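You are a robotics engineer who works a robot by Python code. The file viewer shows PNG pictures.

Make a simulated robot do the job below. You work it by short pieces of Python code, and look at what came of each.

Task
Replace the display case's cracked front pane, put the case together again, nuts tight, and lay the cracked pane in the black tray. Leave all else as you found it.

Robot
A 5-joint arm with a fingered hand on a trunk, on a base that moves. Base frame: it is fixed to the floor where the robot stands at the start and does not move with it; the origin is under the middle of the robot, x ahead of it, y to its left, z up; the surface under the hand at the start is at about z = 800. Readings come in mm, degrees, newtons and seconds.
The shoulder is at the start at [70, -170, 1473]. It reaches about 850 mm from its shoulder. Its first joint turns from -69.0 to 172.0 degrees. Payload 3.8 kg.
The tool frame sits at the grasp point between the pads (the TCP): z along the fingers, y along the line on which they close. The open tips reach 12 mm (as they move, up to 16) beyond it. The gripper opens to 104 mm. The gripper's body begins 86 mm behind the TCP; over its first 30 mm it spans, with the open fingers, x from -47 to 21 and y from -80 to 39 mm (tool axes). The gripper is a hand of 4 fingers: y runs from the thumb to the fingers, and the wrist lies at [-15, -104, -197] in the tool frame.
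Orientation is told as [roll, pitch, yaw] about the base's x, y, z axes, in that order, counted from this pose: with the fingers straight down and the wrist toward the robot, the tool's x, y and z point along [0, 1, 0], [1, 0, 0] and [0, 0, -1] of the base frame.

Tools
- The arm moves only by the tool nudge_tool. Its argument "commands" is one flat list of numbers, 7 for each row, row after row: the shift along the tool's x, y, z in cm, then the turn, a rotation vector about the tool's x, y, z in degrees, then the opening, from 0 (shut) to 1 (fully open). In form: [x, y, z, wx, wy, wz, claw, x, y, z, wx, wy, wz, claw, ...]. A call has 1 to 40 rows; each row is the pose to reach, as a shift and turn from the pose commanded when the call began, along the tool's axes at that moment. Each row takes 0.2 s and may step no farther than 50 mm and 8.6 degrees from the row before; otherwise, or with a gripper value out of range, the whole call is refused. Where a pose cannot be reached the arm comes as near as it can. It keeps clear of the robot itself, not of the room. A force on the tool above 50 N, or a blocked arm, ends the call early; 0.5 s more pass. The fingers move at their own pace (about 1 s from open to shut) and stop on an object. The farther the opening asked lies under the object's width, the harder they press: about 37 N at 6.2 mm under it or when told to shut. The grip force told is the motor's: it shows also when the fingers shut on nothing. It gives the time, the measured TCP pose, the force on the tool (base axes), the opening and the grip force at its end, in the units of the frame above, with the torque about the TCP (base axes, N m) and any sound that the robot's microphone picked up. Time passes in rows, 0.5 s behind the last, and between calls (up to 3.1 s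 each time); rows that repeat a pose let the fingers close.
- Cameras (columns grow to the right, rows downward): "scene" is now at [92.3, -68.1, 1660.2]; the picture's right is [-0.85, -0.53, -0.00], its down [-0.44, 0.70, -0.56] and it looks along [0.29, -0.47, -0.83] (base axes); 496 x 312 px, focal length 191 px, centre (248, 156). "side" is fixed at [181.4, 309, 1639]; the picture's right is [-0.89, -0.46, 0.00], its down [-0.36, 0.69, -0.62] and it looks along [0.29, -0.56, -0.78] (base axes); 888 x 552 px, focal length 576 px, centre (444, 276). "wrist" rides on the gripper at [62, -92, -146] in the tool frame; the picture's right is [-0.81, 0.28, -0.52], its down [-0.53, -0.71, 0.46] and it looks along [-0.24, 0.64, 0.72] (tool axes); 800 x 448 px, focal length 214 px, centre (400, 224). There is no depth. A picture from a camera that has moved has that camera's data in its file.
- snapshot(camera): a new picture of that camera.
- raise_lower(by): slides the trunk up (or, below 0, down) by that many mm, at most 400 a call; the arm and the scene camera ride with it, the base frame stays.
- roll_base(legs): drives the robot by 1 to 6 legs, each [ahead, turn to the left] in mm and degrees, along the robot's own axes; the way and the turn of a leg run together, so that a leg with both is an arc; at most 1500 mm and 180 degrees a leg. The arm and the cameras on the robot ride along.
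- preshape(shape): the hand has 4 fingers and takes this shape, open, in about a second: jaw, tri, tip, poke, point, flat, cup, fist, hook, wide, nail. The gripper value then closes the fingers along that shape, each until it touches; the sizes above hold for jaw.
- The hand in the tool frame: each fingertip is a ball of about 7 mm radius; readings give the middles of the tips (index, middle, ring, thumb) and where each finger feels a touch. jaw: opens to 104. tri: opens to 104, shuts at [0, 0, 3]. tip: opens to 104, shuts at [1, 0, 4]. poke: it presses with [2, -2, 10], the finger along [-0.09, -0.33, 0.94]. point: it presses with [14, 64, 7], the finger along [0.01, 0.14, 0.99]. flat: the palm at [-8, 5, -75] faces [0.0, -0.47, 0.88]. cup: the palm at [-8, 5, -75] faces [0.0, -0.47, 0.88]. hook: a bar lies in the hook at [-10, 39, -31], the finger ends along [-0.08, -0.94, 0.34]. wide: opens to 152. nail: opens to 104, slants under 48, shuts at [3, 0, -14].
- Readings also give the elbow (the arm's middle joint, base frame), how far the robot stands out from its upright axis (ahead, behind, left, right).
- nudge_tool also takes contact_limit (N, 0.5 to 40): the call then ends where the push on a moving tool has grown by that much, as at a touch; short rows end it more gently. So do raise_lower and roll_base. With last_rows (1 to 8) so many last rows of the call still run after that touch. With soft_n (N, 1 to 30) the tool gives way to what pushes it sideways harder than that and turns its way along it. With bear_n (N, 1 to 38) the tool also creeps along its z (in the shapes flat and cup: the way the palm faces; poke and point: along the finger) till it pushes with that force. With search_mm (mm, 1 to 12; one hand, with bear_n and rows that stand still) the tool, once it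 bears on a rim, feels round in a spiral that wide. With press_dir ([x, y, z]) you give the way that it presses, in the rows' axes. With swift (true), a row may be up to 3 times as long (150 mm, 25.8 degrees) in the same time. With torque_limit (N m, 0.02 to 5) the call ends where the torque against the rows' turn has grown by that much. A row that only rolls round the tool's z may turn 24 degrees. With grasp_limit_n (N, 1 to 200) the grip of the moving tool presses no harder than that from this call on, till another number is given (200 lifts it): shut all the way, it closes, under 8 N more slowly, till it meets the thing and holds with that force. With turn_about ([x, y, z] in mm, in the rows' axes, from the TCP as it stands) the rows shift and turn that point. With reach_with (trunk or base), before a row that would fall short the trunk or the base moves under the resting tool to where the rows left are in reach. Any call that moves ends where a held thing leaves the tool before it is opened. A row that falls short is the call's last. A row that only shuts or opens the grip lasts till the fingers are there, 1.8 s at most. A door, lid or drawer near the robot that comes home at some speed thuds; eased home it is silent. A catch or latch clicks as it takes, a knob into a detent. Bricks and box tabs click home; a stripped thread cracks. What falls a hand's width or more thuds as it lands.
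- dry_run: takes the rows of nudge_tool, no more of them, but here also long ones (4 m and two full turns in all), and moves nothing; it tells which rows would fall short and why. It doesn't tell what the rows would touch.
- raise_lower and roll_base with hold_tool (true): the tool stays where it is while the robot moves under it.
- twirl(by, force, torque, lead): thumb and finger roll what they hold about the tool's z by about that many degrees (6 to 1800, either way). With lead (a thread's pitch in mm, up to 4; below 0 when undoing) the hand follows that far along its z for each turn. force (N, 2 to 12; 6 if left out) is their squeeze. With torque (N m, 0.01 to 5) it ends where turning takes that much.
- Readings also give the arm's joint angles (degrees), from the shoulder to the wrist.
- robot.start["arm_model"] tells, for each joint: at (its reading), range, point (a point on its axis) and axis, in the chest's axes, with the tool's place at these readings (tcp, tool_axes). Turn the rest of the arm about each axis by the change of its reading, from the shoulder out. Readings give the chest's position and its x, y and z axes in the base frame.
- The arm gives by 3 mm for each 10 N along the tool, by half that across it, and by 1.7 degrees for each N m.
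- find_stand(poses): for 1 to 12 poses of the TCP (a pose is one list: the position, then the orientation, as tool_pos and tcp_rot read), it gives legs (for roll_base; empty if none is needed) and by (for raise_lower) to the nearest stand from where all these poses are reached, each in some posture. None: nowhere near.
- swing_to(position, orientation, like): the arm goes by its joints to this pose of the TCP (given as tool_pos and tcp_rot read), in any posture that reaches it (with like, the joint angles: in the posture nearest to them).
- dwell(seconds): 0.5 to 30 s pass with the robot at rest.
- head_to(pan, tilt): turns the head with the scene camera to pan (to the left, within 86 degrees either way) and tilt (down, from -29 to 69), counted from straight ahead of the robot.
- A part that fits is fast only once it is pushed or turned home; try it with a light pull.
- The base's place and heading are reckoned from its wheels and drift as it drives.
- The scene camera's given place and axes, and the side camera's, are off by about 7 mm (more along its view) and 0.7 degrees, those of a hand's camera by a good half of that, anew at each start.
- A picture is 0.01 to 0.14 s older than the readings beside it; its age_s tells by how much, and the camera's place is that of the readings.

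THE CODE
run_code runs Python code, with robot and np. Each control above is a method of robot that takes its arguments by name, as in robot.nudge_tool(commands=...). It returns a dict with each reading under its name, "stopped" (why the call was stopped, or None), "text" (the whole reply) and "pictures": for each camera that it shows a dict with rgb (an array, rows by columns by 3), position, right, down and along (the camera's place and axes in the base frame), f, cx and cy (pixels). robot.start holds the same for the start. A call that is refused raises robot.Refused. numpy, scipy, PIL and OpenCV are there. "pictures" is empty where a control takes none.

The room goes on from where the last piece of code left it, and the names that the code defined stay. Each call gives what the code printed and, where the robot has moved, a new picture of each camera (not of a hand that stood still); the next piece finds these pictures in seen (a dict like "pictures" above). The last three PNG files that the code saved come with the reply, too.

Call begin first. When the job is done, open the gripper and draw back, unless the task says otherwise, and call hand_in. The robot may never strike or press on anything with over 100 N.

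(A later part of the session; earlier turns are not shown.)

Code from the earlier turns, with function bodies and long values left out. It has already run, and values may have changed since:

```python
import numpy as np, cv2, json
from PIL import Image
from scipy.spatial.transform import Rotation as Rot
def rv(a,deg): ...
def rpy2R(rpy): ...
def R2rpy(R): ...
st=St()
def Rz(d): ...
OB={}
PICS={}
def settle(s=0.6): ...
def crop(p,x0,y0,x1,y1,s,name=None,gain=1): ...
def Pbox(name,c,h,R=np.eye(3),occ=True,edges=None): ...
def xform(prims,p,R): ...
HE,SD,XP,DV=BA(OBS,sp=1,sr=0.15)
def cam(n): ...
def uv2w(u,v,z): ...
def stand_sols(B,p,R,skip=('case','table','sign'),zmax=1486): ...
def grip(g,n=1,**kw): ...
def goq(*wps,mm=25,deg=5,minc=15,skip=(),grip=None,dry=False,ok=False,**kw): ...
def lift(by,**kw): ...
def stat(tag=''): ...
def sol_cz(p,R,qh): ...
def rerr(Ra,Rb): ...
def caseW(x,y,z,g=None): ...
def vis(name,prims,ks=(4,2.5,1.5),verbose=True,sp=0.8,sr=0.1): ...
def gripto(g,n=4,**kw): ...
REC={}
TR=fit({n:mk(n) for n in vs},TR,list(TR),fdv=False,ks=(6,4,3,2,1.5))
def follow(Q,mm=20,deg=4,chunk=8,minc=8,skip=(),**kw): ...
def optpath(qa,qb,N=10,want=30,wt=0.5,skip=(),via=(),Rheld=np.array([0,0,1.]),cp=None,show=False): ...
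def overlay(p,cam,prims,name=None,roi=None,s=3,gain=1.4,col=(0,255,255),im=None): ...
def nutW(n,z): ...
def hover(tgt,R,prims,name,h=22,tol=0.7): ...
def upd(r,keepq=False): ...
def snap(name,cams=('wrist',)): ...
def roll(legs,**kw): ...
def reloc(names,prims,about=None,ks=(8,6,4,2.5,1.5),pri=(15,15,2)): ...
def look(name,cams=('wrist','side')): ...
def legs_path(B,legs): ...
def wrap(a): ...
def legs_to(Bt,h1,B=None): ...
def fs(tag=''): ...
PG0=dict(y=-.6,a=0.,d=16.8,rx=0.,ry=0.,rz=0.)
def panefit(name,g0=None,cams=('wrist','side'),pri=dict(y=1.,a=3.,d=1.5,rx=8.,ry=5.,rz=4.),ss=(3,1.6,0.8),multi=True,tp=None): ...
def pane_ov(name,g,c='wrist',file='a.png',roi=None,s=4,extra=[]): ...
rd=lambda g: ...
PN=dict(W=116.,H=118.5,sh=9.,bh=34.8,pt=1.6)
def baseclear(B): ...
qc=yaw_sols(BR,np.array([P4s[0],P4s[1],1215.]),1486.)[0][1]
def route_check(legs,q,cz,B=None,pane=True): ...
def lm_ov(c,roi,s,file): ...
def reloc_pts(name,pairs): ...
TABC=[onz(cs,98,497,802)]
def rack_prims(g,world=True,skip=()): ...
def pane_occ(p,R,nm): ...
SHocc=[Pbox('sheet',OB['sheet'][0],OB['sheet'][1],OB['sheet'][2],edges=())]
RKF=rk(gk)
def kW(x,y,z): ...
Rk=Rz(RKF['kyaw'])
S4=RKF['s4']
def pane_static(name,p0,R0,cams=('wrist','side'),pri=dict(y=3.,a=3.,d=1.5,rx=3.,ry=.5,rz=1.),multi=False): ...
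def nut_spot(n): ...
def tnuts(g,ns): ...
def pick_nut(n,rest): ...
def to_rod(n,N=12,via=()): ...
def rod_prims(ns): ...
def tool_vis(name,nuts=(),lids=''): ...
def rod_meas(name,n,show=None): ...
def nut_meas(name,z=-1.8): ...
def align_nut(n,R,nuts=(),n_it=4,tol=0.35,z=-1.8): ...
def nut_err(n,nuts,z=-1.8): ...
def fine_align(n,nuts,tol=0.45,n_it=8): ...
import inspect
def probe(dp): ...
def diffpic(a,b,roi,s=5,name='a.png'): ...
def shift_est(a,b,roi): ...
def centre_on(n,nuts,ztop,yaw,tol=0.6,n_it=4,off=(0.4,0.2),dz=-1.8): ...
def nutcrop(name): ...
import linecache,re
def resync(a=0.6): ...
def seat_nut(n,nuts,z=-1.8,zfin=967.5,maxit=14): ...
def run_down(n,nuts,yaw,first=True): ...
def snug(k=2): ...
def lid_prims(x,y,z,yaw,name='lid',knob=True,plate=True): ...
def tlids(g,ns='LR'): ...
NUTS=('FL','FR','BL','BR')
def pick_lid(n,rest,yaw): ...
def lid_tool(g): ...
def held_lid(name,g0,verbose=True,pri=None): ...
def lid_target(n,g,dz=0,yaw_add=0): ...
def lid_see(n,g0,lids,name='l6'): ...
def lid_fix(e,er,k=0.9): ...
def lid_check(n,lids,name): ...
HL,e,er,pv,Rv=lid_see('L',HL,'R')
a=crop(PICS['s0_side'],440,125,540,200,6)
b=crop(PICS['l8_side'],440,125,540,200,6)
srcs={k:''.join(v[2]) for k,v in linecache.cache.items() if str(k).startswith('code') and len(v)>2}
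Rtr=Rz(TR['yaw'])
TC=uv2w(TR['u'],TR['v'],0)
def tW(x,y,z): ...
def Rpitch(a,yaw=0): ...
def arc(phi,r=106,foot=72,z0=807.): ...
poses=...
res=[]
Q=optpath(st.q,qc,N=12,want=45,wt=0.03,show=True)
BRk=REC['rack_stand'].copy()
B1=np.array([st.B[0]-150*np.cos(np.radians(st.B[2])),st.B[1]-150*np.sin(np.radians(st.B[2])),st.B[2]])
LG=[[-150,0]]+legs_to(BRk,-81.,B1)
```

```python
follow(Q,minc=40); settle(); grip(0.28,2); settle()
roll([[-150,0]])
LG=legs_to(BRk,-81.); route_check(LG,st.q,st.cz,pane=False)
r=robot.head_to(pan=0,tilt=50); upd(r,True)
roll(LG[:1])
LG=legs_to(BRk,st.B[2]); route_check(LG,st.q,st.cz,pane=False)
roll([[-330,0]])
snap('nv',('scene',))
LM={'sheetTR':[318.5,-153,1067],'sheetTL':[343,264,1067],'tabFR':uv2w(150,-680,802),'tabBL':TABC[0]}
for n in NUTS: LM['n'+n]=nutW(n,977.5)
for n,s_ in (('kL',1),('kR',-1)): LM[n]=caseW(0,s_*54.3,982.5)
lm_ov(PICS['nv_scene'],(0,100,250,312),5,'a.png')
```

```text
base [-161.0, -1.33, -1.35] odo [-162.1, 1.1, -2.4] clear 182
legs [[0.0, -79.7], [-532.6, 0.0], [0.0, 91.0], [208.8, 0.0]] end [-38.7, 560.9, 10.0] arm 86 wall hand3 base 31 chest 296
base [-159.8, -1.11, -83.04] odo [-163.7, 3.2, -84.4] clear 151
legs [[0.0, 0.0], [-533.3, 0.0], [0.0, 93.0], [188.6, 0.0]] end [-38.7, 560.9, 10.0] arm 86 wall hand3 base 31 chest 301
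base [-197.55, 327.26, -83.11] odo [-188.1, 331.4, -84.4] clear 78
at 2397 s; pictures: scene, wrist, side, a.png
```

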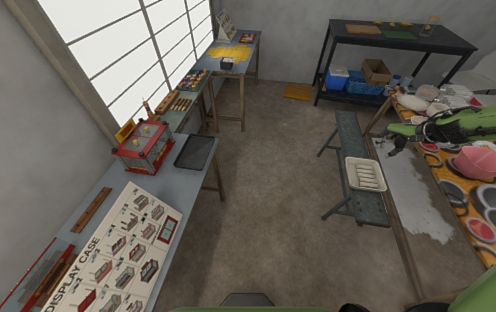

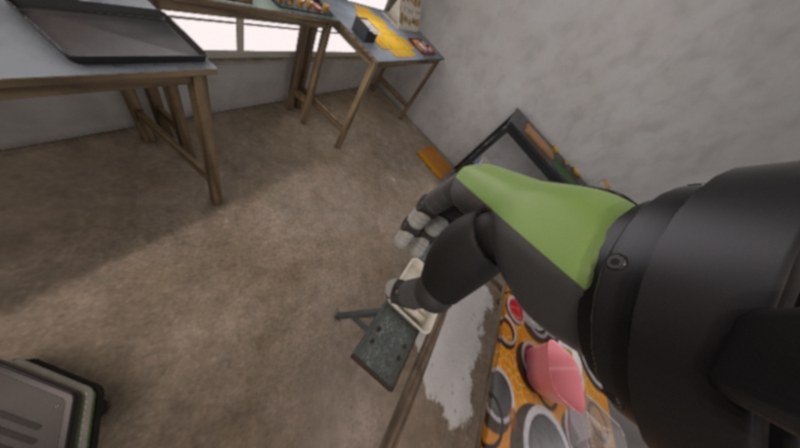

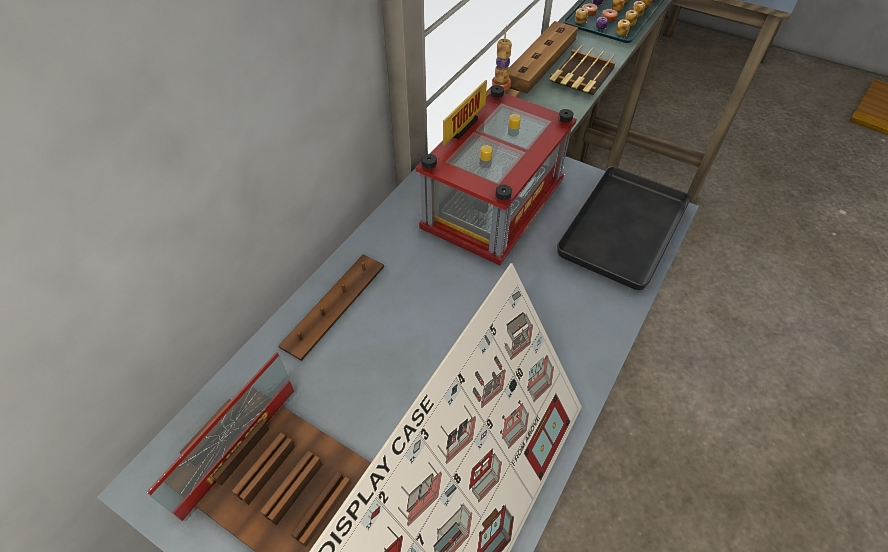

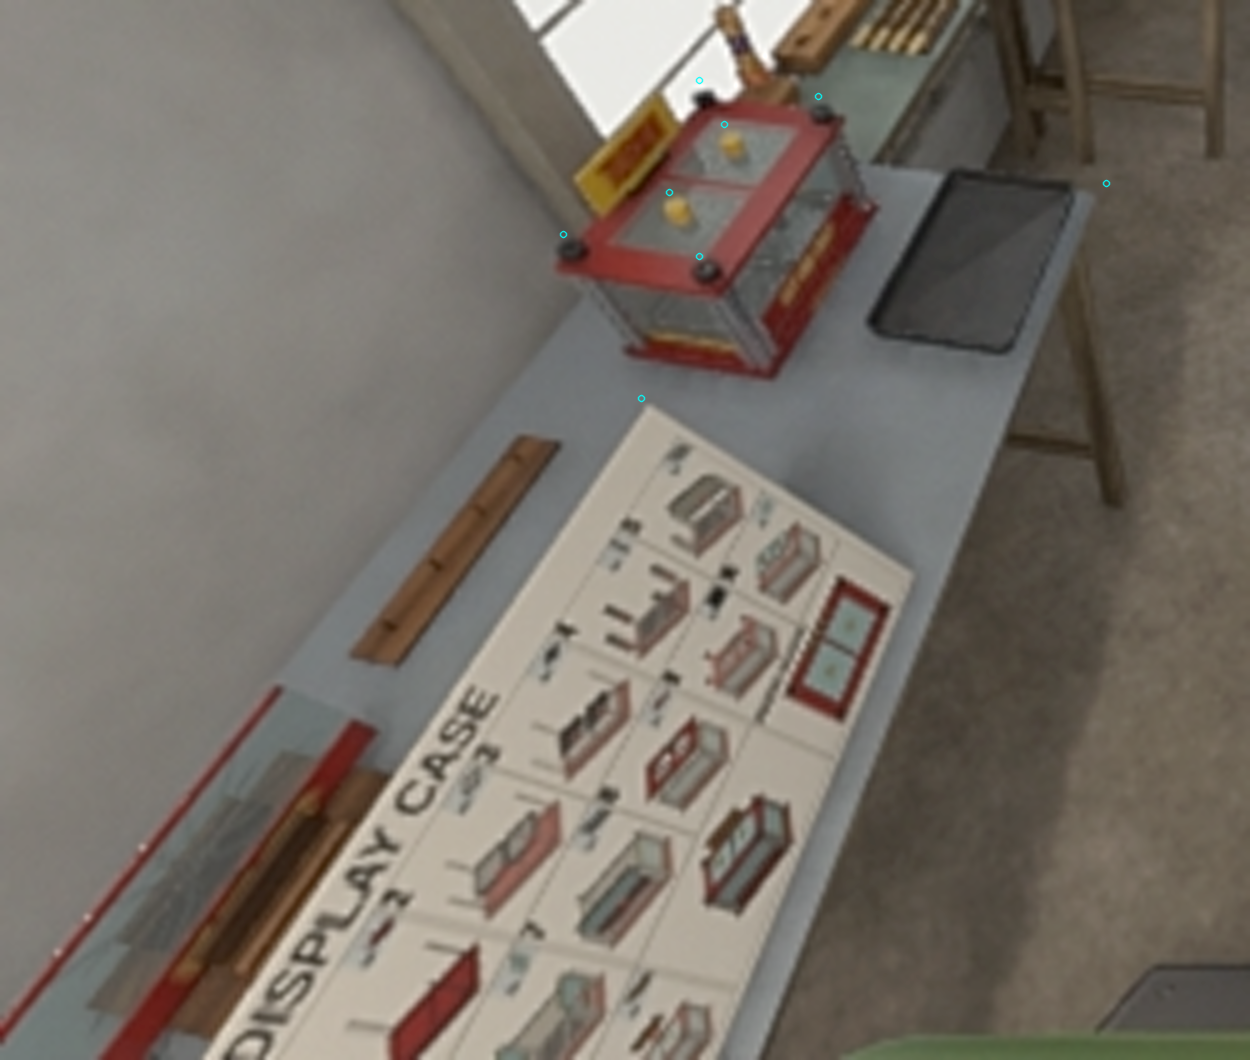

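```python
LG=legs_to(BRk,st.B[2]); print(LG)
roll([[LG[1][0]+5,0]])
roll([[0,wrap(7.5-st.B[2])]])
r=robot.head_to(pan=-25,tilt=52); upd(r,True)
look('nv2',('wrist','side','scene'))
for a in(-1,1):
    for b in(-1,1): LM['rk%d%d'%(a,b)]=kW(a*RKF['bx1'],b*RKF['by'],RKF['kb'])
LM['paneL']=kW(S4,-2+116,926.5); LM['paneR']=kW(S4,-2-116,926.5)
lm_ov(cam('nv2_wrist')|{'rgb':PICS['nv2_wrist']['rgb']},(150,150,550,448),3,'b.png')
```

```text
[[0, np.float64(0.0)], [np.float64(-202.8962419227549), 0], [0, np.float64(93.07543833696911)], [np.float64(185.96125264136663), 0]]
base [-219.95, 518.52, -83.09] odo [-207.6, 526.2, -84.2] clear 110
base [-219.25, 518.34, 6.37] odo [-209.3, 529.0, 5.5] clear 76
at 2406 s; pictures: scene, wrist, side, b.png
```

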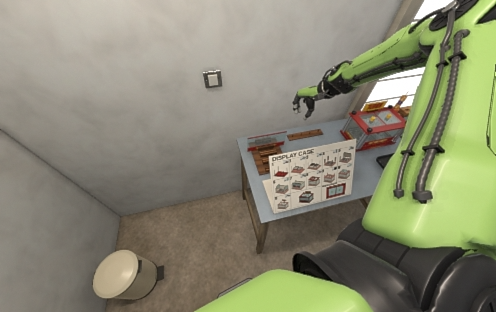

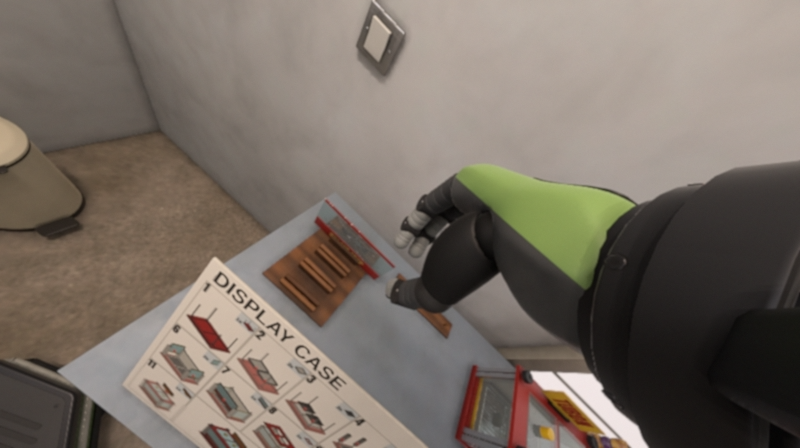

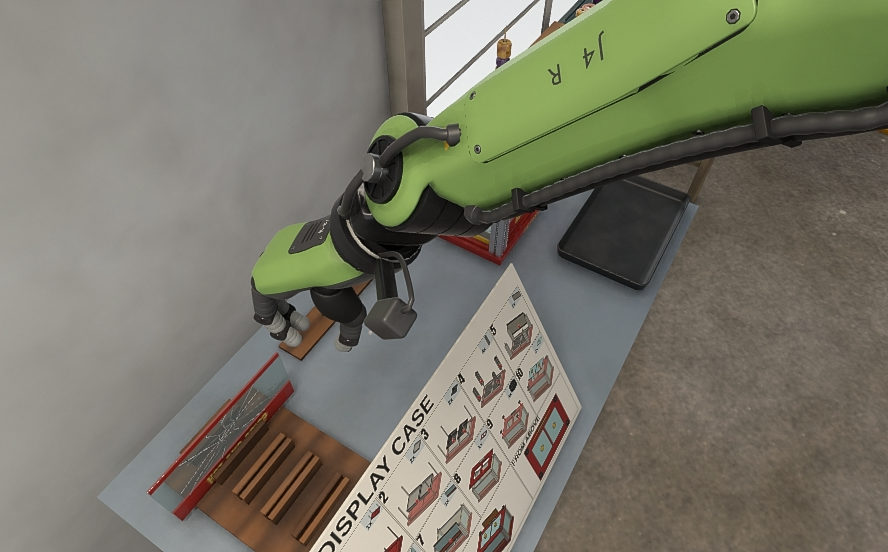

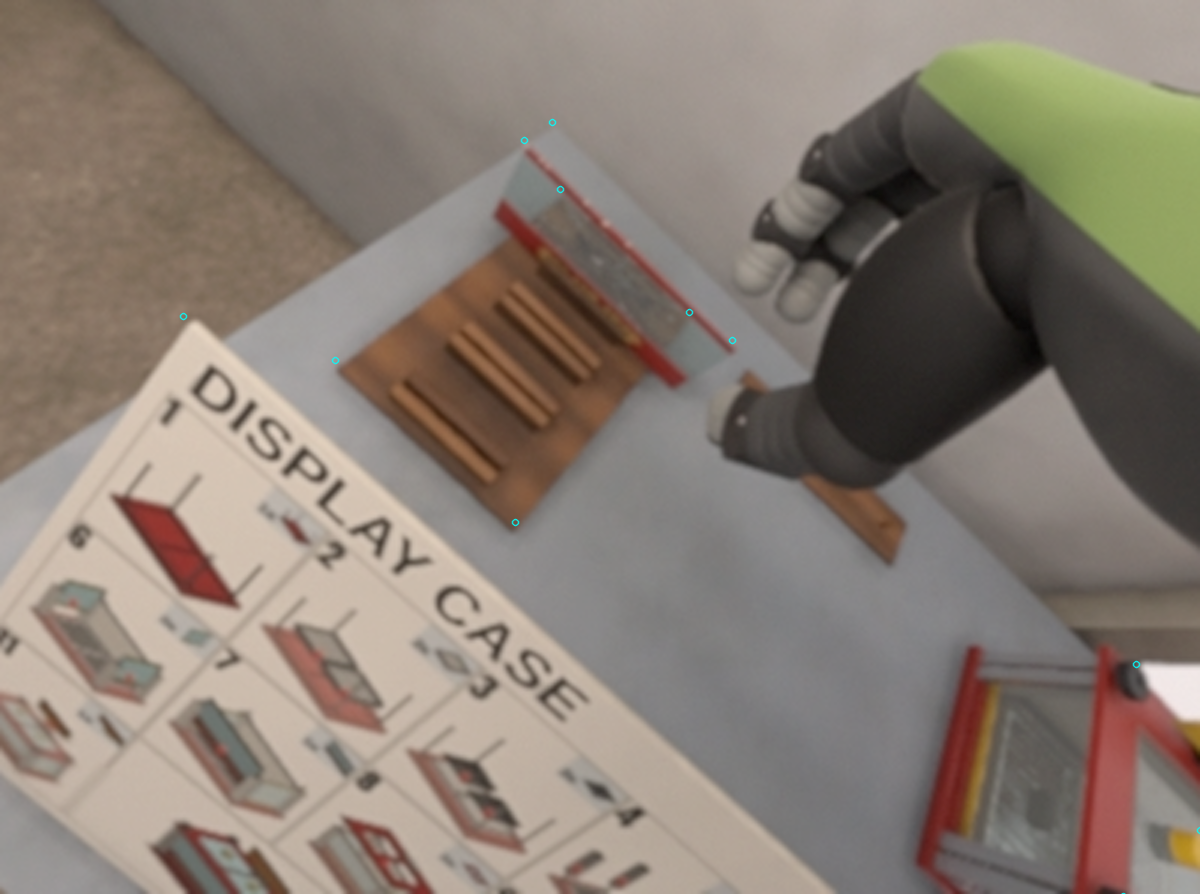

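```python
K=lambda u,v:(150+u/3,150+v/3)
reloc_pts('nv2_wrist',[(LM['paneL'],K(527,149)),(LM['paneR'],K(734,351)),(LM['rk-11'],K(337,369)),(LM['rk-1-1'],K(514,533)),(LM['nBL'],K(1134,678)),(LM['sheetTL'],K(192,318)),(LM['tabBL'],K(554,129))])
Rg4=Rot.from_rotvec(Rk@[0,np.radians(0),0]).as_matrix()@rpy2R([0,0,RKF['kyaw']]); P4=kW(S4,-2,914)
print(REC['oldpane_rack'])
for dth in (0,2,4):
  for d in (170,190,205):
    th=st.B[2]+dth; B=np.array([st.B[0]+d*np.cos(np.radians(th)),st.B[1]+d*np.sin(np.radians(th)),th])
    cs_=min(baseclear(np.r_[st.B[:2]+(B[:2]-st.B[:2])*t,th]) for t in np.linspace(0,1,9))
    print(dth,d,B,cs_,stand_sols(B,P4,Rg4,skip=('oldpane','rack')),stand_sols(B,P4,rv([0,1,0],3)@Rg4,skip=('oldpane','rack')))
```

```text
seen offset [-2.35 -4.59 -0.64] res [ 0.9 -1.1  0.6 -1.2  0.6 -1.4  0.8 -1.4  2.   0.3 -1.7  1.7  1.3 -0.8]
base now [-221.3, 514.6, 7.01]
{'B': array([-38.72, 560.86,   9.96]), 'q': array([-55.65, 125.66,  85.15,  -7.64, 139.55]), 'cz': 1226.1953634349388, 'tp': (array([596.27, 161.54, 915.09]), array([[ 0.11,  0.99,  0.1 ],
       [ 0.99, -0.12,  0.01],
       [ 0.03,  0.09, -1.  ]]))}
0 170 [-52.57 535.36   7.01] 57 [(1223, [-61, 139, 80, 0, 148], (89.22786128180041, 'wall', 'hand3'), 132)] []
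0 190 [-32.72 537.8    7.01] 57 [(1236, [-60, 136, 84, -3, 145], (89.22875869973609, 'wall', 'hand3'), 132)] [(1250, [-63, 138, 80, 0, 147], (87.19016024947516, 'wall', 'hand3'), 142)]
0 205 [-17.84 539.64   7.01] 46 [(1246, [-60, 134, 87, -6, 143], (89.22968271601906, 'wall', 'hand3'), 134)] [(1259, [-63, 136, 83, -2, 145], (87.19092751886092, 'wall', 'hand3'), 145)]
2 170 [-53.4  541.24   9.01] 50 [(1234, [-61, 135, 79, 0, 146], (89.22594093891834, 'wall', 'hand3'), 143)] []
2 190 [-33.65 544.37   9.01] 49 [(1247, [-61, 132, 83, -3, 143], (89.22689918924874, 'wall', 'hand3'), 145)] [(1259, [-64, 134, 80, 0, 145], (87.18810599098873, 'wall', 'hand3'), 154)]
2 205 [-18.83 546.72   9.01] 49 [(1255, [-60, 130, 86, -6, 141], (89.22787424207934, 'wall', 'hand3'), 149)] [(1268, [-63, 132, 82, -2, 143], (87.18891871240871, 'wall', 'hand3'), 158)]
4 170 [-54.43 547.08  11.01] 41 [(1243, [-62, 131, 78, 0, 144], (89.22389572017724, 'wall', 'hand3'), 155)] []
4 190 [-34.8  550.9   11.01] 41 [(1256, [-61, 128, 82, -3, 141], (89.22489861142506, 'wall', 'hand3'), 158)] []
4 205 [-20.08 553.77  11.01] 41 [(1265, [-60, 126, 84, -5, 138], (89.22590759431787, 'wall', 'hand3'), 163)] [(1276, [-64, 128, 81, -2, 141], (87.18678488075079, 'wall', 'hand3'), 171)]
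at 2406 s; pictures: none, as the robot has not moved
```

```python
roll([[0,1.5]])
route_check([[190,0]],st.q,st.cz,pane=False)
roll([[190,0]])
cz4,q4=sol_cz(P4,Rg4,[-60,130,83,-2,142]); print(cz4,q4)
Q=optpath(st.q,q4,N=4,want=40,wt=0.3)
follow(Q,minc=30); settle(); look('r0')
lift(cz4+90-st.cz); settle(); look('r1')
OPocc=pane_occ(kW(S4,-2,926.5),Rk,'old')
RACKa=lambda:rack_prims(RKF)
reloc(['r0_wrist','r1_wrist'],RACKa()+OPocc+SHocc,about=[547,167,0],ks=(6,4,3,2,1.5),pri=(10,10,2))
overlay(PICS['r1_wrist'],cam('r1_wrist'),RACKa()+OPocc,'a.png',(150,150,520,448),3.2);
```

```text
base [-222.59, 514.26, 8.38] odo [-210.5, 526.1, 6.5] clear 79
legs [[190, 0]] end [-34.6, 541.9, 8.4] arm 90 wall hand3 base 52 chest 286
base [-35.18, 541.38, 8.54] odo [-22.6, 541.1, 6.7] clear 60
1243.46963899496 [-60.71 133.5   83.04  -3.25 143.88]
path: rows 8 max tilt 0.2 clear 87.0 ('wall', 'hand3') ends 89.2 89.2
x=-4.78(0.43) y=-4.31(0.45) th=0.13(0.09)
   r0_wrist 228 / 229 med 0.23 [-0.24, 0.19, 0.07, 0.03, 0.07, -0.01]
   r1_wrist 196 / 201 med 0.21 [0.26, -0.18, -0.99, -0.02, 0.02, 0.01]
base now [-29.52, 547.04, 8.41]
at 2416 s; pictures: scene, wrist, side, a.png
```

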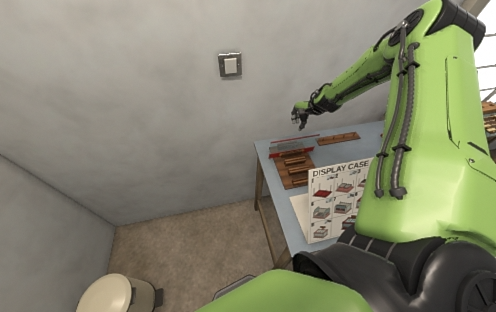

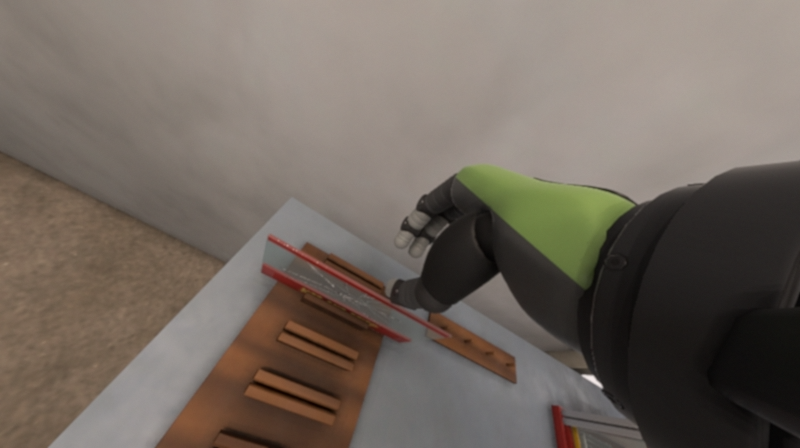

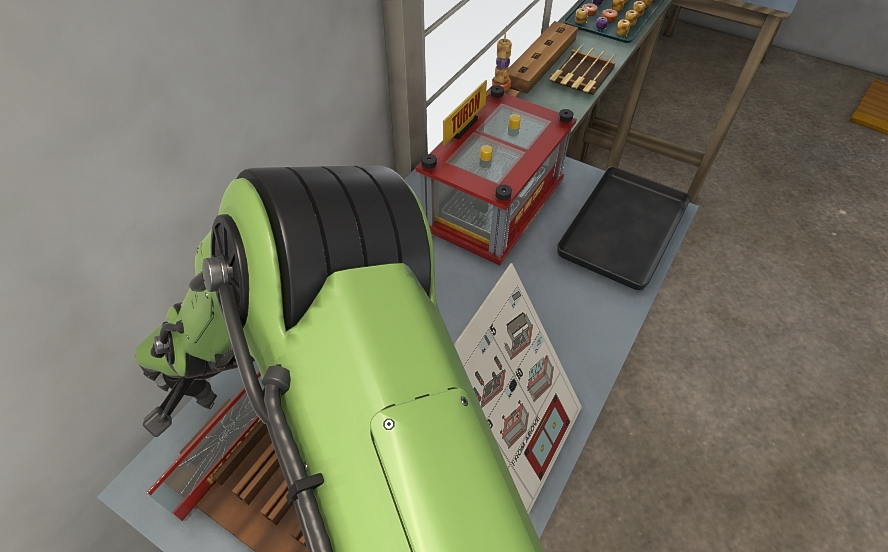

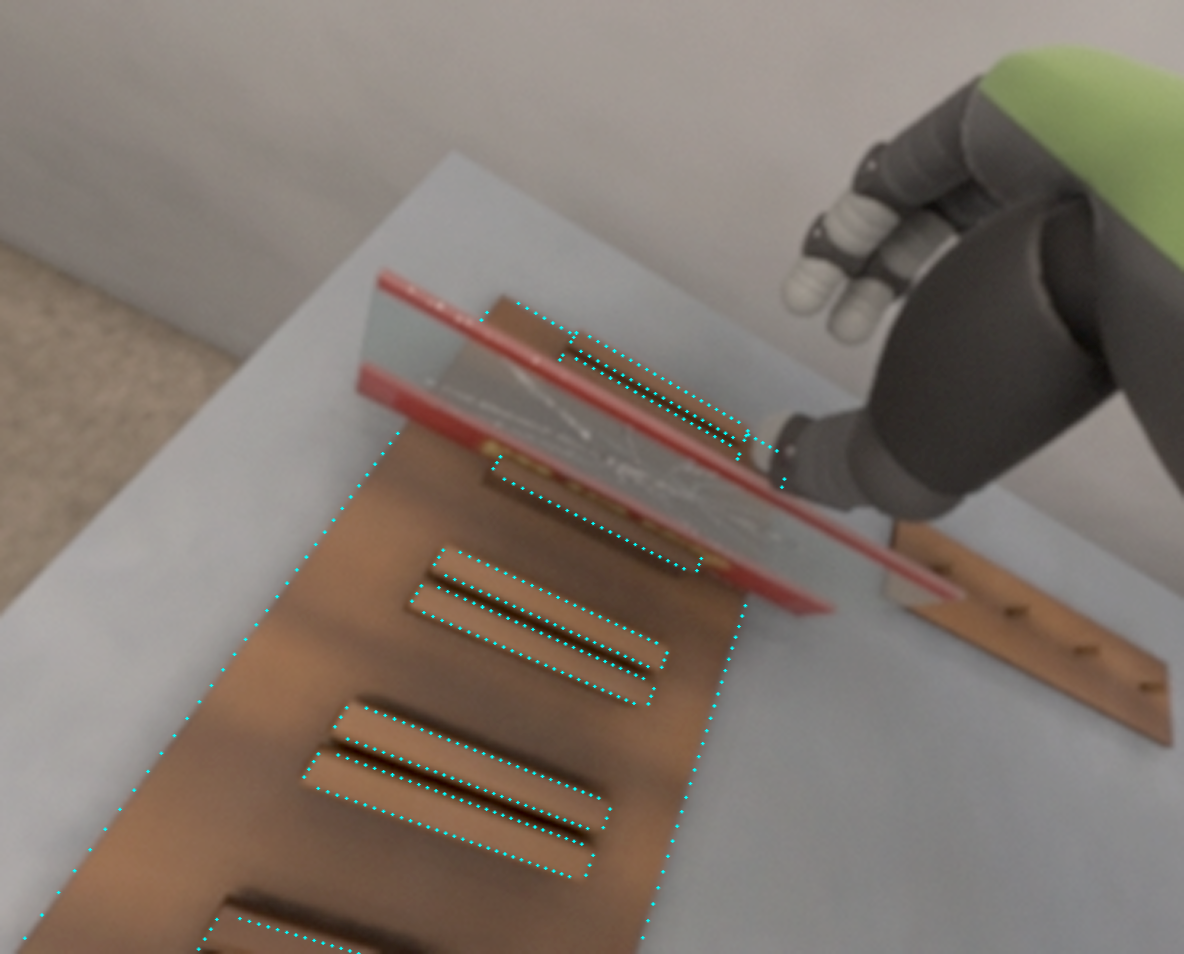

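```python
best=[]
for lean in (-4,-2,0,2,4):
    R0=Rk@rv([0,1,0],lean); p0=kW(S4,-2,822)+R0@[0,0,104]
    PICS['z_wrist']=PICS['r1_wrist']; DV['z_wrist']=DV['r1_wrist']; PICS['z_side']=PICS['l8_side']
    pn,Rn,g=pane_static('z',p0,R0,cams=('wrist','side'),pri=dict(y=3.,a=3.,d=1.5,rx=3.,ry=.5,rz=1.))
    print(lean,Rk.T@(pn-kW(S4,0,0)),rerr(Rn,Rk),round(g['score'],2)); best.append((g['score'],pn,Rn))
_,pn,Rn=max(best,key=lambda t:t[0])
pp=xform([Pbox('p',[0,0,-PN['H']/2],[PN['pt'],PN['W'],PN['H']/2],occ=False,edges='sil')],pn,Rn)
overlay(PICS['r1_wrist'],cam('r1_wrist'),pp,'a.png',(240,210,480,370),5);
overlay(PICS['l8_side'],cam('l8_side'),pp,'b.png',(130,340,320,530),5);
```

```text
-4 [  0.63  -2.32 927.55] [-0.12 -0.12 -0.22] 24.99
-2 [  0.87  -2.26 927.13] [-0.15 -0.07 -0.24] 25.69
0 [  0.98  -2.28 926.97] [-0.15 -0.04 -0.25] 25.99
2 [  1.06  -2.2  926.82] [-0.16 -0.02 -0.29] 25.87
4 [  1.16  -2.23 926.65] [-0.15 -0.   -0.28] 25.31
at 2416 s; pictures: a.png, b.png
```

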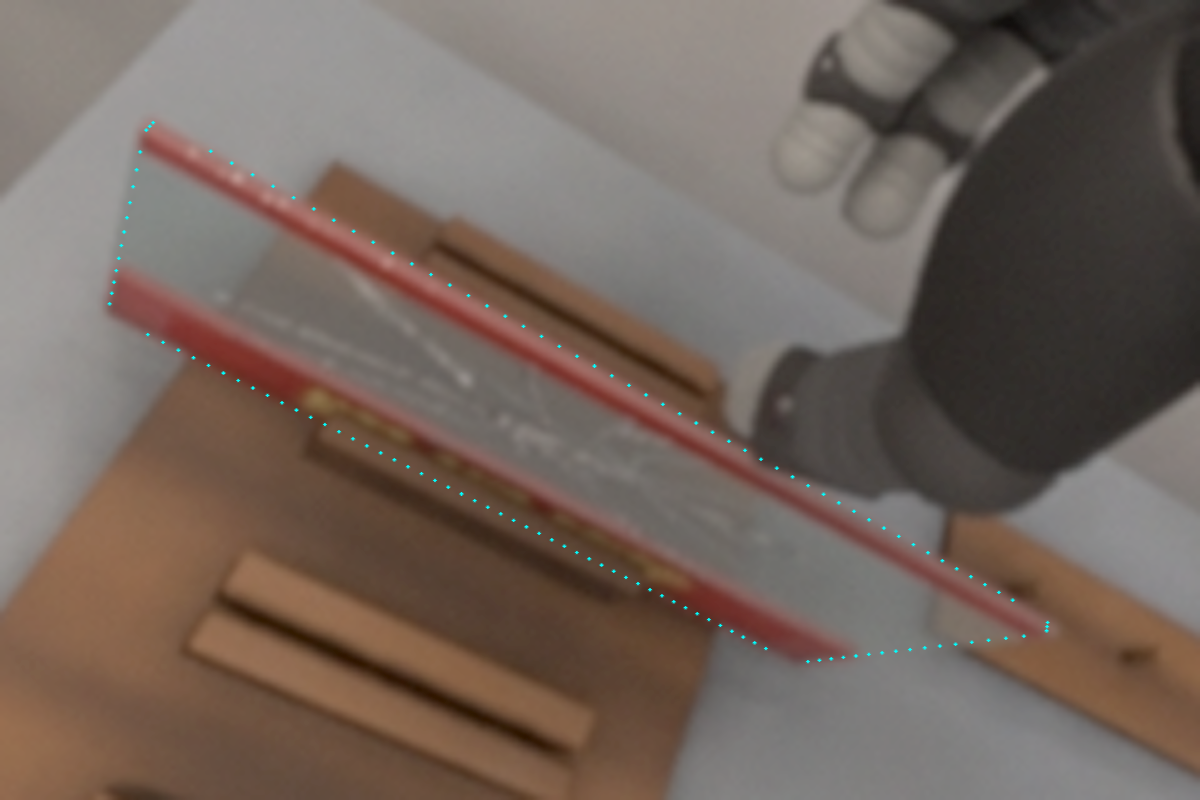

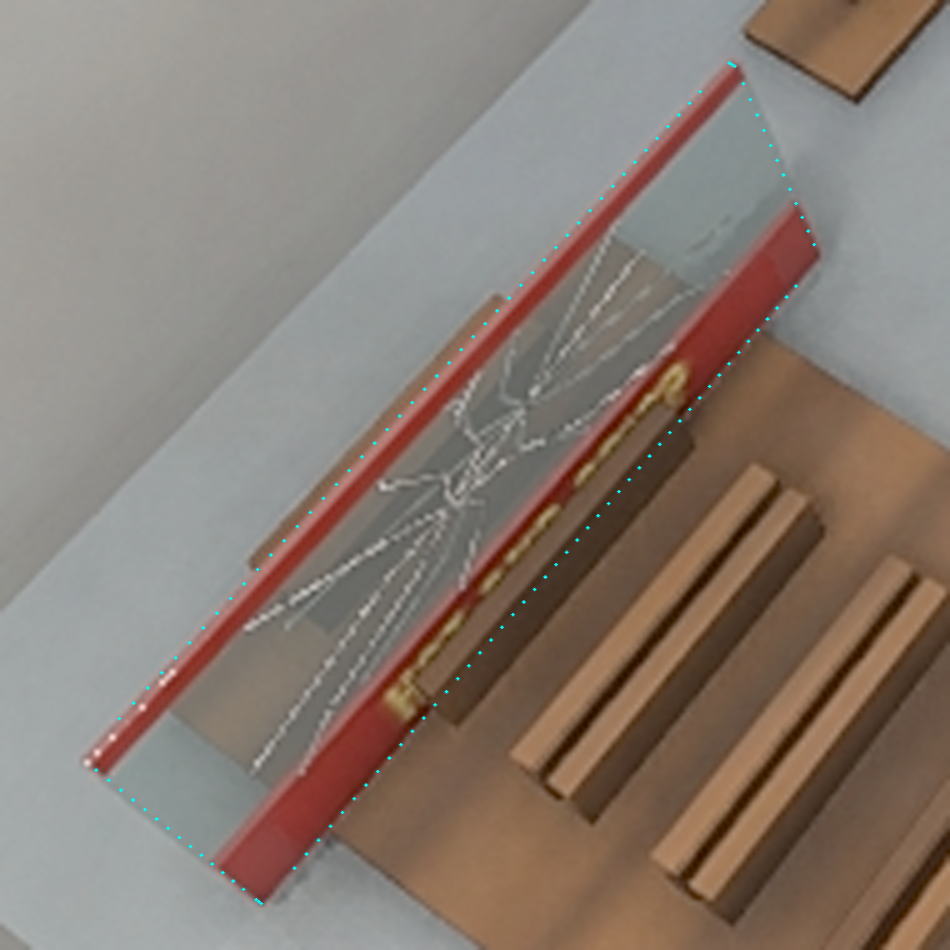

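```python
RK2=lambda:RACKa()+pane_occ(pn,Rn,'old')
Rn_g=Rot.from_rotvec(Rk@[0,np.radians(2.0),0]).as_matrix()@rpy2R([0,0,RKF['kyaw']])
tgt=pn+[0,0,-12.5]+Rk@[-0.3,0,0]
cz,q=sol_cz(tgt,Rn_g,st.q); print(cz,q,st.cz, st.grip)
goq(q,minc=15); settle()
pv,Rv=hover(tgt,Rn_g,RK2(),'n1',h=32); print(pv-tgt,rerr(Rn_g,Rv))
p2,R2,g=pane_static('n1',pn,Rn,cams=('wrist',),pri=dict(y=2.,a=3.,rx=2.,ry=.5,rz=1.)); print(Rk.T@(p2-kW(S4,0,0)),rerr(R2,Rk))
lift(-(pv-tgt)[2],contact_limit=2); settle(); fs()
pv,Rv=vis('n2',RK2(),verbose=False); print(tgt-pv,rerr(Rn_g,Rv))
crop(PICS['n2_wrist'],280,170,520,370,4,'a.png',1.3);
```

```text
Traceback (most recent call last):
  File "code233", line 5, in <module>
    cz,q=sol_cz(tgt,Rn_g,st.q); print(cz,q,st.cz, st.grip)
         ~~~~~~^^^^^^^^^^^^^^^
  File "code31", line 32, in sol_cz
    rel,Rr=tochest([p[0],p[1],0],R,np.array([st.B[0],st.B[1],0])); z,q=near(zs(rel[0],rel[1],Rr),np.array(qh)); return p[2]-z,q
                                                                       ~~~~^^^^^^^^^^^^^^^^^^^^^^^^^^^^^^^^^^^
  File "code31", line 26, in near
    if not sol: raise Halt('no solution')
                ^^^^^^^^^^^^^^^^^^^^^^^^^
Halt: no solution
at 2416 s; pictures: none, as the robot has not moved
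```

```python
for a in (0,0.5,1,1.5,2):
    Rt_=Rot.from_rotvec(Rk@[0,np.radians(a),0]).as_matrix()@rpy2R([0,0,RKF['kyaw']]); print(a,stand_sols(st.B,tgt,Rt_,skip=('oldpane','rack')))
Rn_g=Rg4
cz,q=sol_cz(tgt,Rn_g,st.q); print(cz,q,st.cz, st.grip)
goq(q,minc=15); settle()
pv,Rv=hover(tgt,Rn_g,RK2(),'n1',h=32); print(pv-tgt,rerr(Rn_g,Rv))
p2,R2,g=pane_static('n1',pn,Rn,cams=('wrist',),pri=dict(y=2.,a=3.,rx=2.,ry=.5,rz=1.)); print(Rk.T@(p2-kW(S4,0,0)),rerr(R2,Rk))
lift(-(pv-tgt)[2],contact_limit=2); settle(); fs()
pv,Rv=vis('n2',RK2(),verbose=False); print(tgt-pv,rerr(Rn_g,Rv))
crop(PICS['n2_wrist'],280,170,520,370,4,'a.png',1.3);
```

```text
0 []
0.5 []
1 []
1.5 []
2 []
1245.0755272987728 [-60.36 132.42  83.34  -3.27 142.66] 1333.46963899496 0.28
err [  1.86  -0.83 -30.07] [68.65 56.33 -1.99] med 0.73 n 14
err [ -0.48   1.29 -31.14] [68.77 56.28 -2.06] med 0.38 n 13
err [ -0.72   0.55 -30.57] [68.65 56.31 -1.96] med 0.72 n 20
[ 0.72 -0.55 30.57] [68.65 56.31 -1.96]
[  0.81  -1.98 926.97] [-0.23  0.36 -0.29]
 t 2426.3 z 915.4 F [0.04, -0.28, 0.13] M [-0.01, 0.0, -0.03] w 30.7 gf 0.0 tips [[7.9, 20.7, 4.2], [-8.8, 21.0, 3.4], [-24.4, -7.6, -55.0], [-0.5, -21.9, 3.1]] []
Traceback (most recent call last):
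  File "code32", line 20, in vis
    fit({n:lambda g:prims},{},[],ks=ks,sp=sp,sr=sr,verbose=verbose); return toolpose(n)
    ~~~^^^^^^^^^^^^^^^^^^^^^^^^^^^^^^^^^^^^^^^^^^^^^^^^^^^^^^^^^^^^
  File "code17", line 16, in fit
    Ms={n:measure(PICS[n],*un(x,n),k) for n in names}
          ~~~~~~~^^^^^^^^^^^^^^^^^^^^
  File "code16", line 68, in measure
    vis[vis]&=~inmask(p,uv[vis])
               ~~~~~~^^^^^^^^^^^
  File "code16", line 61, in inmask
    pl=np.array(poly,np.float32); m|=np.array([cv2.pointPolygonTest(pl,(float(u),float(v)),False)>=0 for u,v in uv])
                                  ^^^^^^^^^^^^^^^^^^^^^^^^^^^^^^^^^^^^^^^^^^^^^^^^^^^^^^^^^^^^^^^^^^^^^^^^^^^^^^^^^^
TypeError: ufunc 'bitwise_or' not supported for the input types, and the inputs could not be safely coerced to any supported types according to the casting rule ''safe''
at 2426 s; pictures: scene, wrist, side
```

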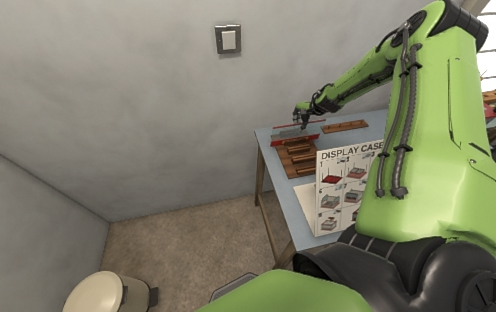

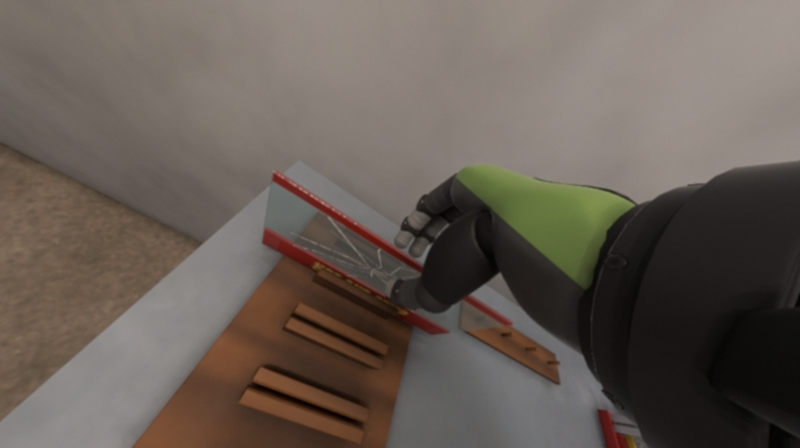

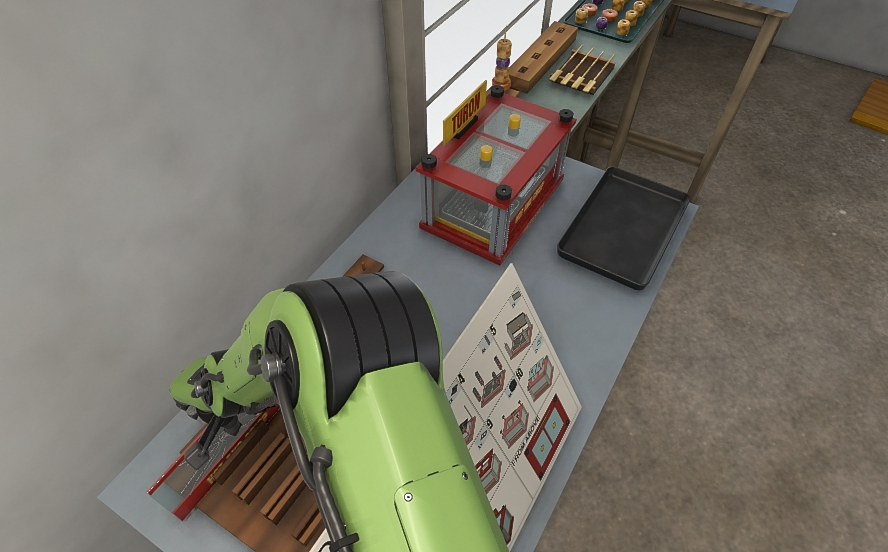

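```python
import ast,types
srcs={k:''.join(v[2]) for k,v in linecache.cache.items() if str(k).startswith('code') and len(v)>2}
def assigned(src):
    out=set()
    def walk(n):
        for c in ast.iter_child_nodes(n):
            if isinstance(c,(ast.FunctionDef,)): out.add(c.name); continue
            if isinstance(c,(ast.Lambda,ast.ListComp,ast.GeneratorExp,ast.DictComp,ast.SetComp)): continue
            if isinstance(c,ast.Name) and isinstance(c.ctx,ast.Store): out.add(c.id)
            walk(c)
    walk(ast.parse(src)); return out
import dis
def gl(code):
    s={i.argval for i in dis.get_instructions(code) if i.opname=='LOAD_GLOBAL'}
    for c in code.co_consts:
        if isinstance(c,types.CodeType): s|=gl(c)
    return s
def clashes(since=172):
    new=set()
    for k,s in srcs.items():
        if int(k[4:])>=since: new|=assigned(s)
    for nm,f in list(globals().items()):
        if isinstance(f,types.FunctionType) and f.__code__.co_filename.startswith('code') and int(f.__code__.co_filename[4:])<since:
            c=gl(f.__code__)&new
            if c: print(nm,f.__code__.co_filename,c)
clashes()
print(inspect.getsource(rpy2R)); print([ (k,[l for l in s.split('\n') if re.match(r'.*\bR0 ?=',l)][:2]) for k,s in srcs.items() if 'R0' in assigned(s)])
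```

```text
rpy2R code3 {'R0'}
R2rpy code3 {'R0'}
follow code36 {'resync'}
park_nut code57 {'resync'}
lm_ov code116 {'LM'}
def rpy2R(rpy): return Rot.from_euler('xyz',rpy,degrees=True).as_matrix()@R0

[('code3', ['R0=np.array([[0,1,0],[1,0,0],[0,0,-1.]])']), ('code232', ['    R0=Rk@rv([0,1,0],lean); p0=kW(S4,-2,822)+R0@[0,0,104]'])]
at 2426 s; pictures: none, as the robot has not moved
```

```python
R0=np.array([[0,1,0],[1,0,0],[0,0,-1.]])
settle(); stat()
print(R2rpy(Rn_g))
pv,Rv=vis('n2',RK2()); print(tgt-pv,rerr(Rn_g,Rv))
p2,R2,g=pane_static('n2',pn,Rn,cams=('wrist',),pri=dict(y=2.,a=3.,rx=2.,ry=.5,rz=1.)); print(Rk.T@(p2-kW(S4,0,0)),rerr(R2,Rk),Rv.T@(p2-pv))
pp=xform([Pbox('p',[0,0,-PN['H']/2],[PN['pt'],PN['W'],PN['H']/2],occ=False,edges='sil')],p2,R2)
overlay(PICS['n2_wrist'],cam('n2_wrist'),pp+RK2(),'a.png',(220,150,540,448),3.5);
```

```text
t 2426.9 pos [596.45 161.11 915.4 ] rot [-0.2, -0.2, -5.7] F [-0.28, -0.17, 0.08] M [0.01, 0.0, -0.01] w 30.7 gf 0.1 | cmd [598.5  161.18 916.35] [-0.03 -0.   -3.81] dq [-0.17  0.15  0.52 -0.93  0.12] cz 1245.8/1246.2 []
[ 0.    0.   -3.81]

   n2_wrist 208 / 209 med 0.31 [0.17, 0.67, -0.03, -0.01, 0.03, 0.01]
[-0.42 -0.25 -0.16] [0.26 0.22 0.11]
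[  1.54  -1.58 926.97] [-0.2   0.07 -0.36] [  0.36   0.51 -12.34]
at 2427 s; pictures: scene, wrist, side, a.png
```

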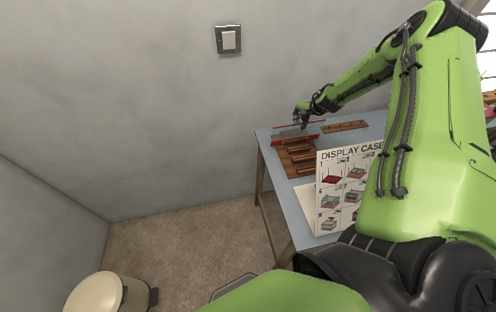

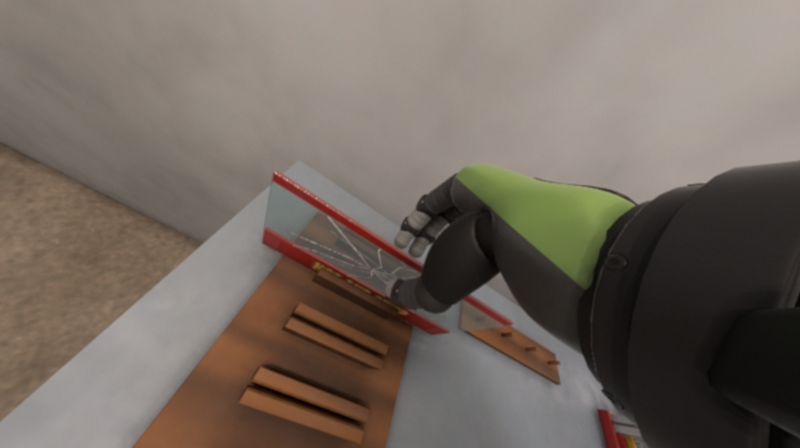

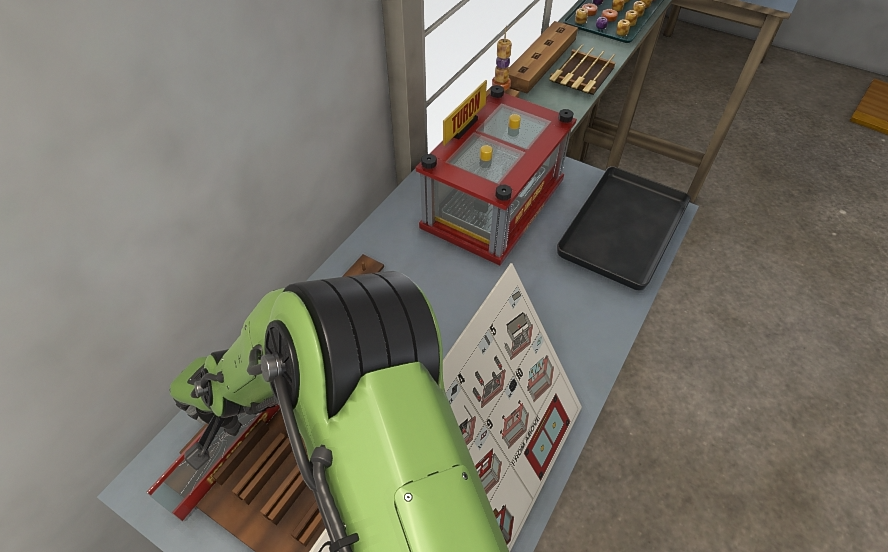

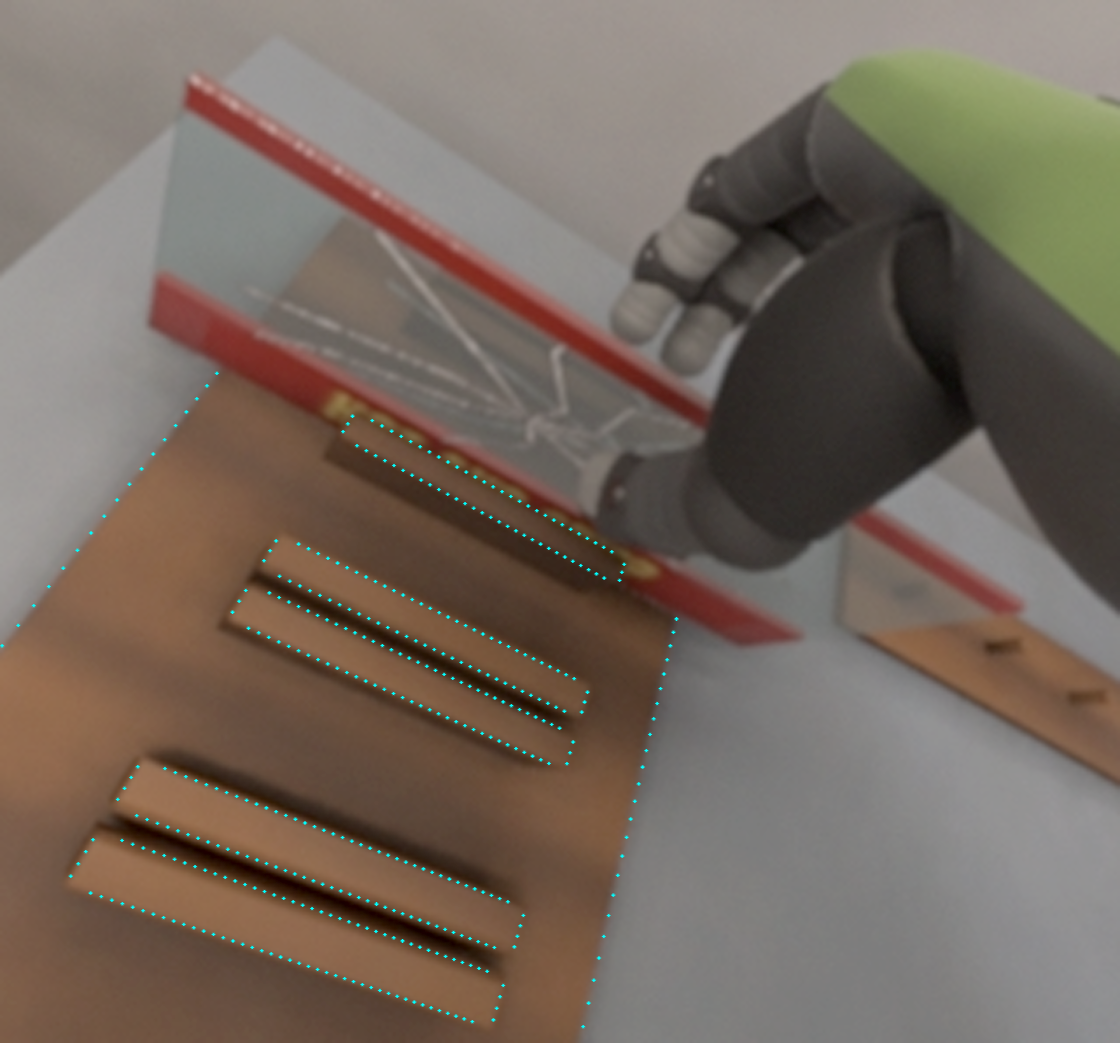

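```python
PD=15.9; PY=0.15
gripto(0.12,3,grasp_limit_n=8); grip(0,1,grasp_limit_n=8); upd(robot.dwell(seconds=1.0),True); fs()
r=lift(5,contact_limit=3); settle(); fs()
assert not r['stopped']
r=lift(40,contact_limit=3); settle(); fs()
OB.pop('oldpane',None)
look('n3'); gp=panefit('n3',dict(PG0,d=PD,y=PY),cams=('wrist',),pri=dict(y=.5,a=2,d=1,rx=8.,ry=5.,rz=4.)); print(rd(gp))
pane_ov('n3',gp,roi=(220,160,540,400))
```

```text
t 2431.6 z 915.3 F [-0.15, 0.06, 0.03] M [-0.02, -0.03, 0.01] w 0.1 gf 7.7 tips [[8.0, 7.6, 4.3], [-8.9, 7.4, 4.4], [-24.9, -6.4, -63.9], [-0.4, -6.9, 2.9]] ['touch: [[7.6, 1.9, 3.7], [-8.5, 2.6, 4.8], -, [-0.5, -0.9, 2.4]]']
 t 2433.0 z 920.0 F [-0.17, 0.42, -0.9] M [-0.01, -0.04, 0.02] w 0.1 gf 7.4 tips [[8.0, 7.6, 4.3], [-9.5, 5.6, 5.3], [-25.8, -4.5, -64.8], [-0.4, -6.9, 2.9]] ['touch: [[7.7, 1.9, 3.8], [-9.2, 0.0, 4.9], -, [-0.2, -1.9, 3.1]]']
 t 2436.6 z 959.0 F [0.11, 0.31, -1.01] M [0.01, -0.01, 0.05] w 0.1 gf 7.8 tips [[8.0, 7.6, 4.3], [-8.6, 6.7, 5.5], [-25.8, -4.5, -64.8], [-0.4, -6.9, 2.9]] ['touch: [[9.9, 2.8, 3.6], [-9.2, 1.2, 4.6], -, [0.4, -1.4, 2.8]]']
{'y': 0.61, 'a': -0.15, 'd': 16.75, 'rx': 2.21, 'ry': 0.42, 'rz': 2.49, 'score': 11.14}
at 2437 s; pictures: scene, wrist, side, a.png
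```

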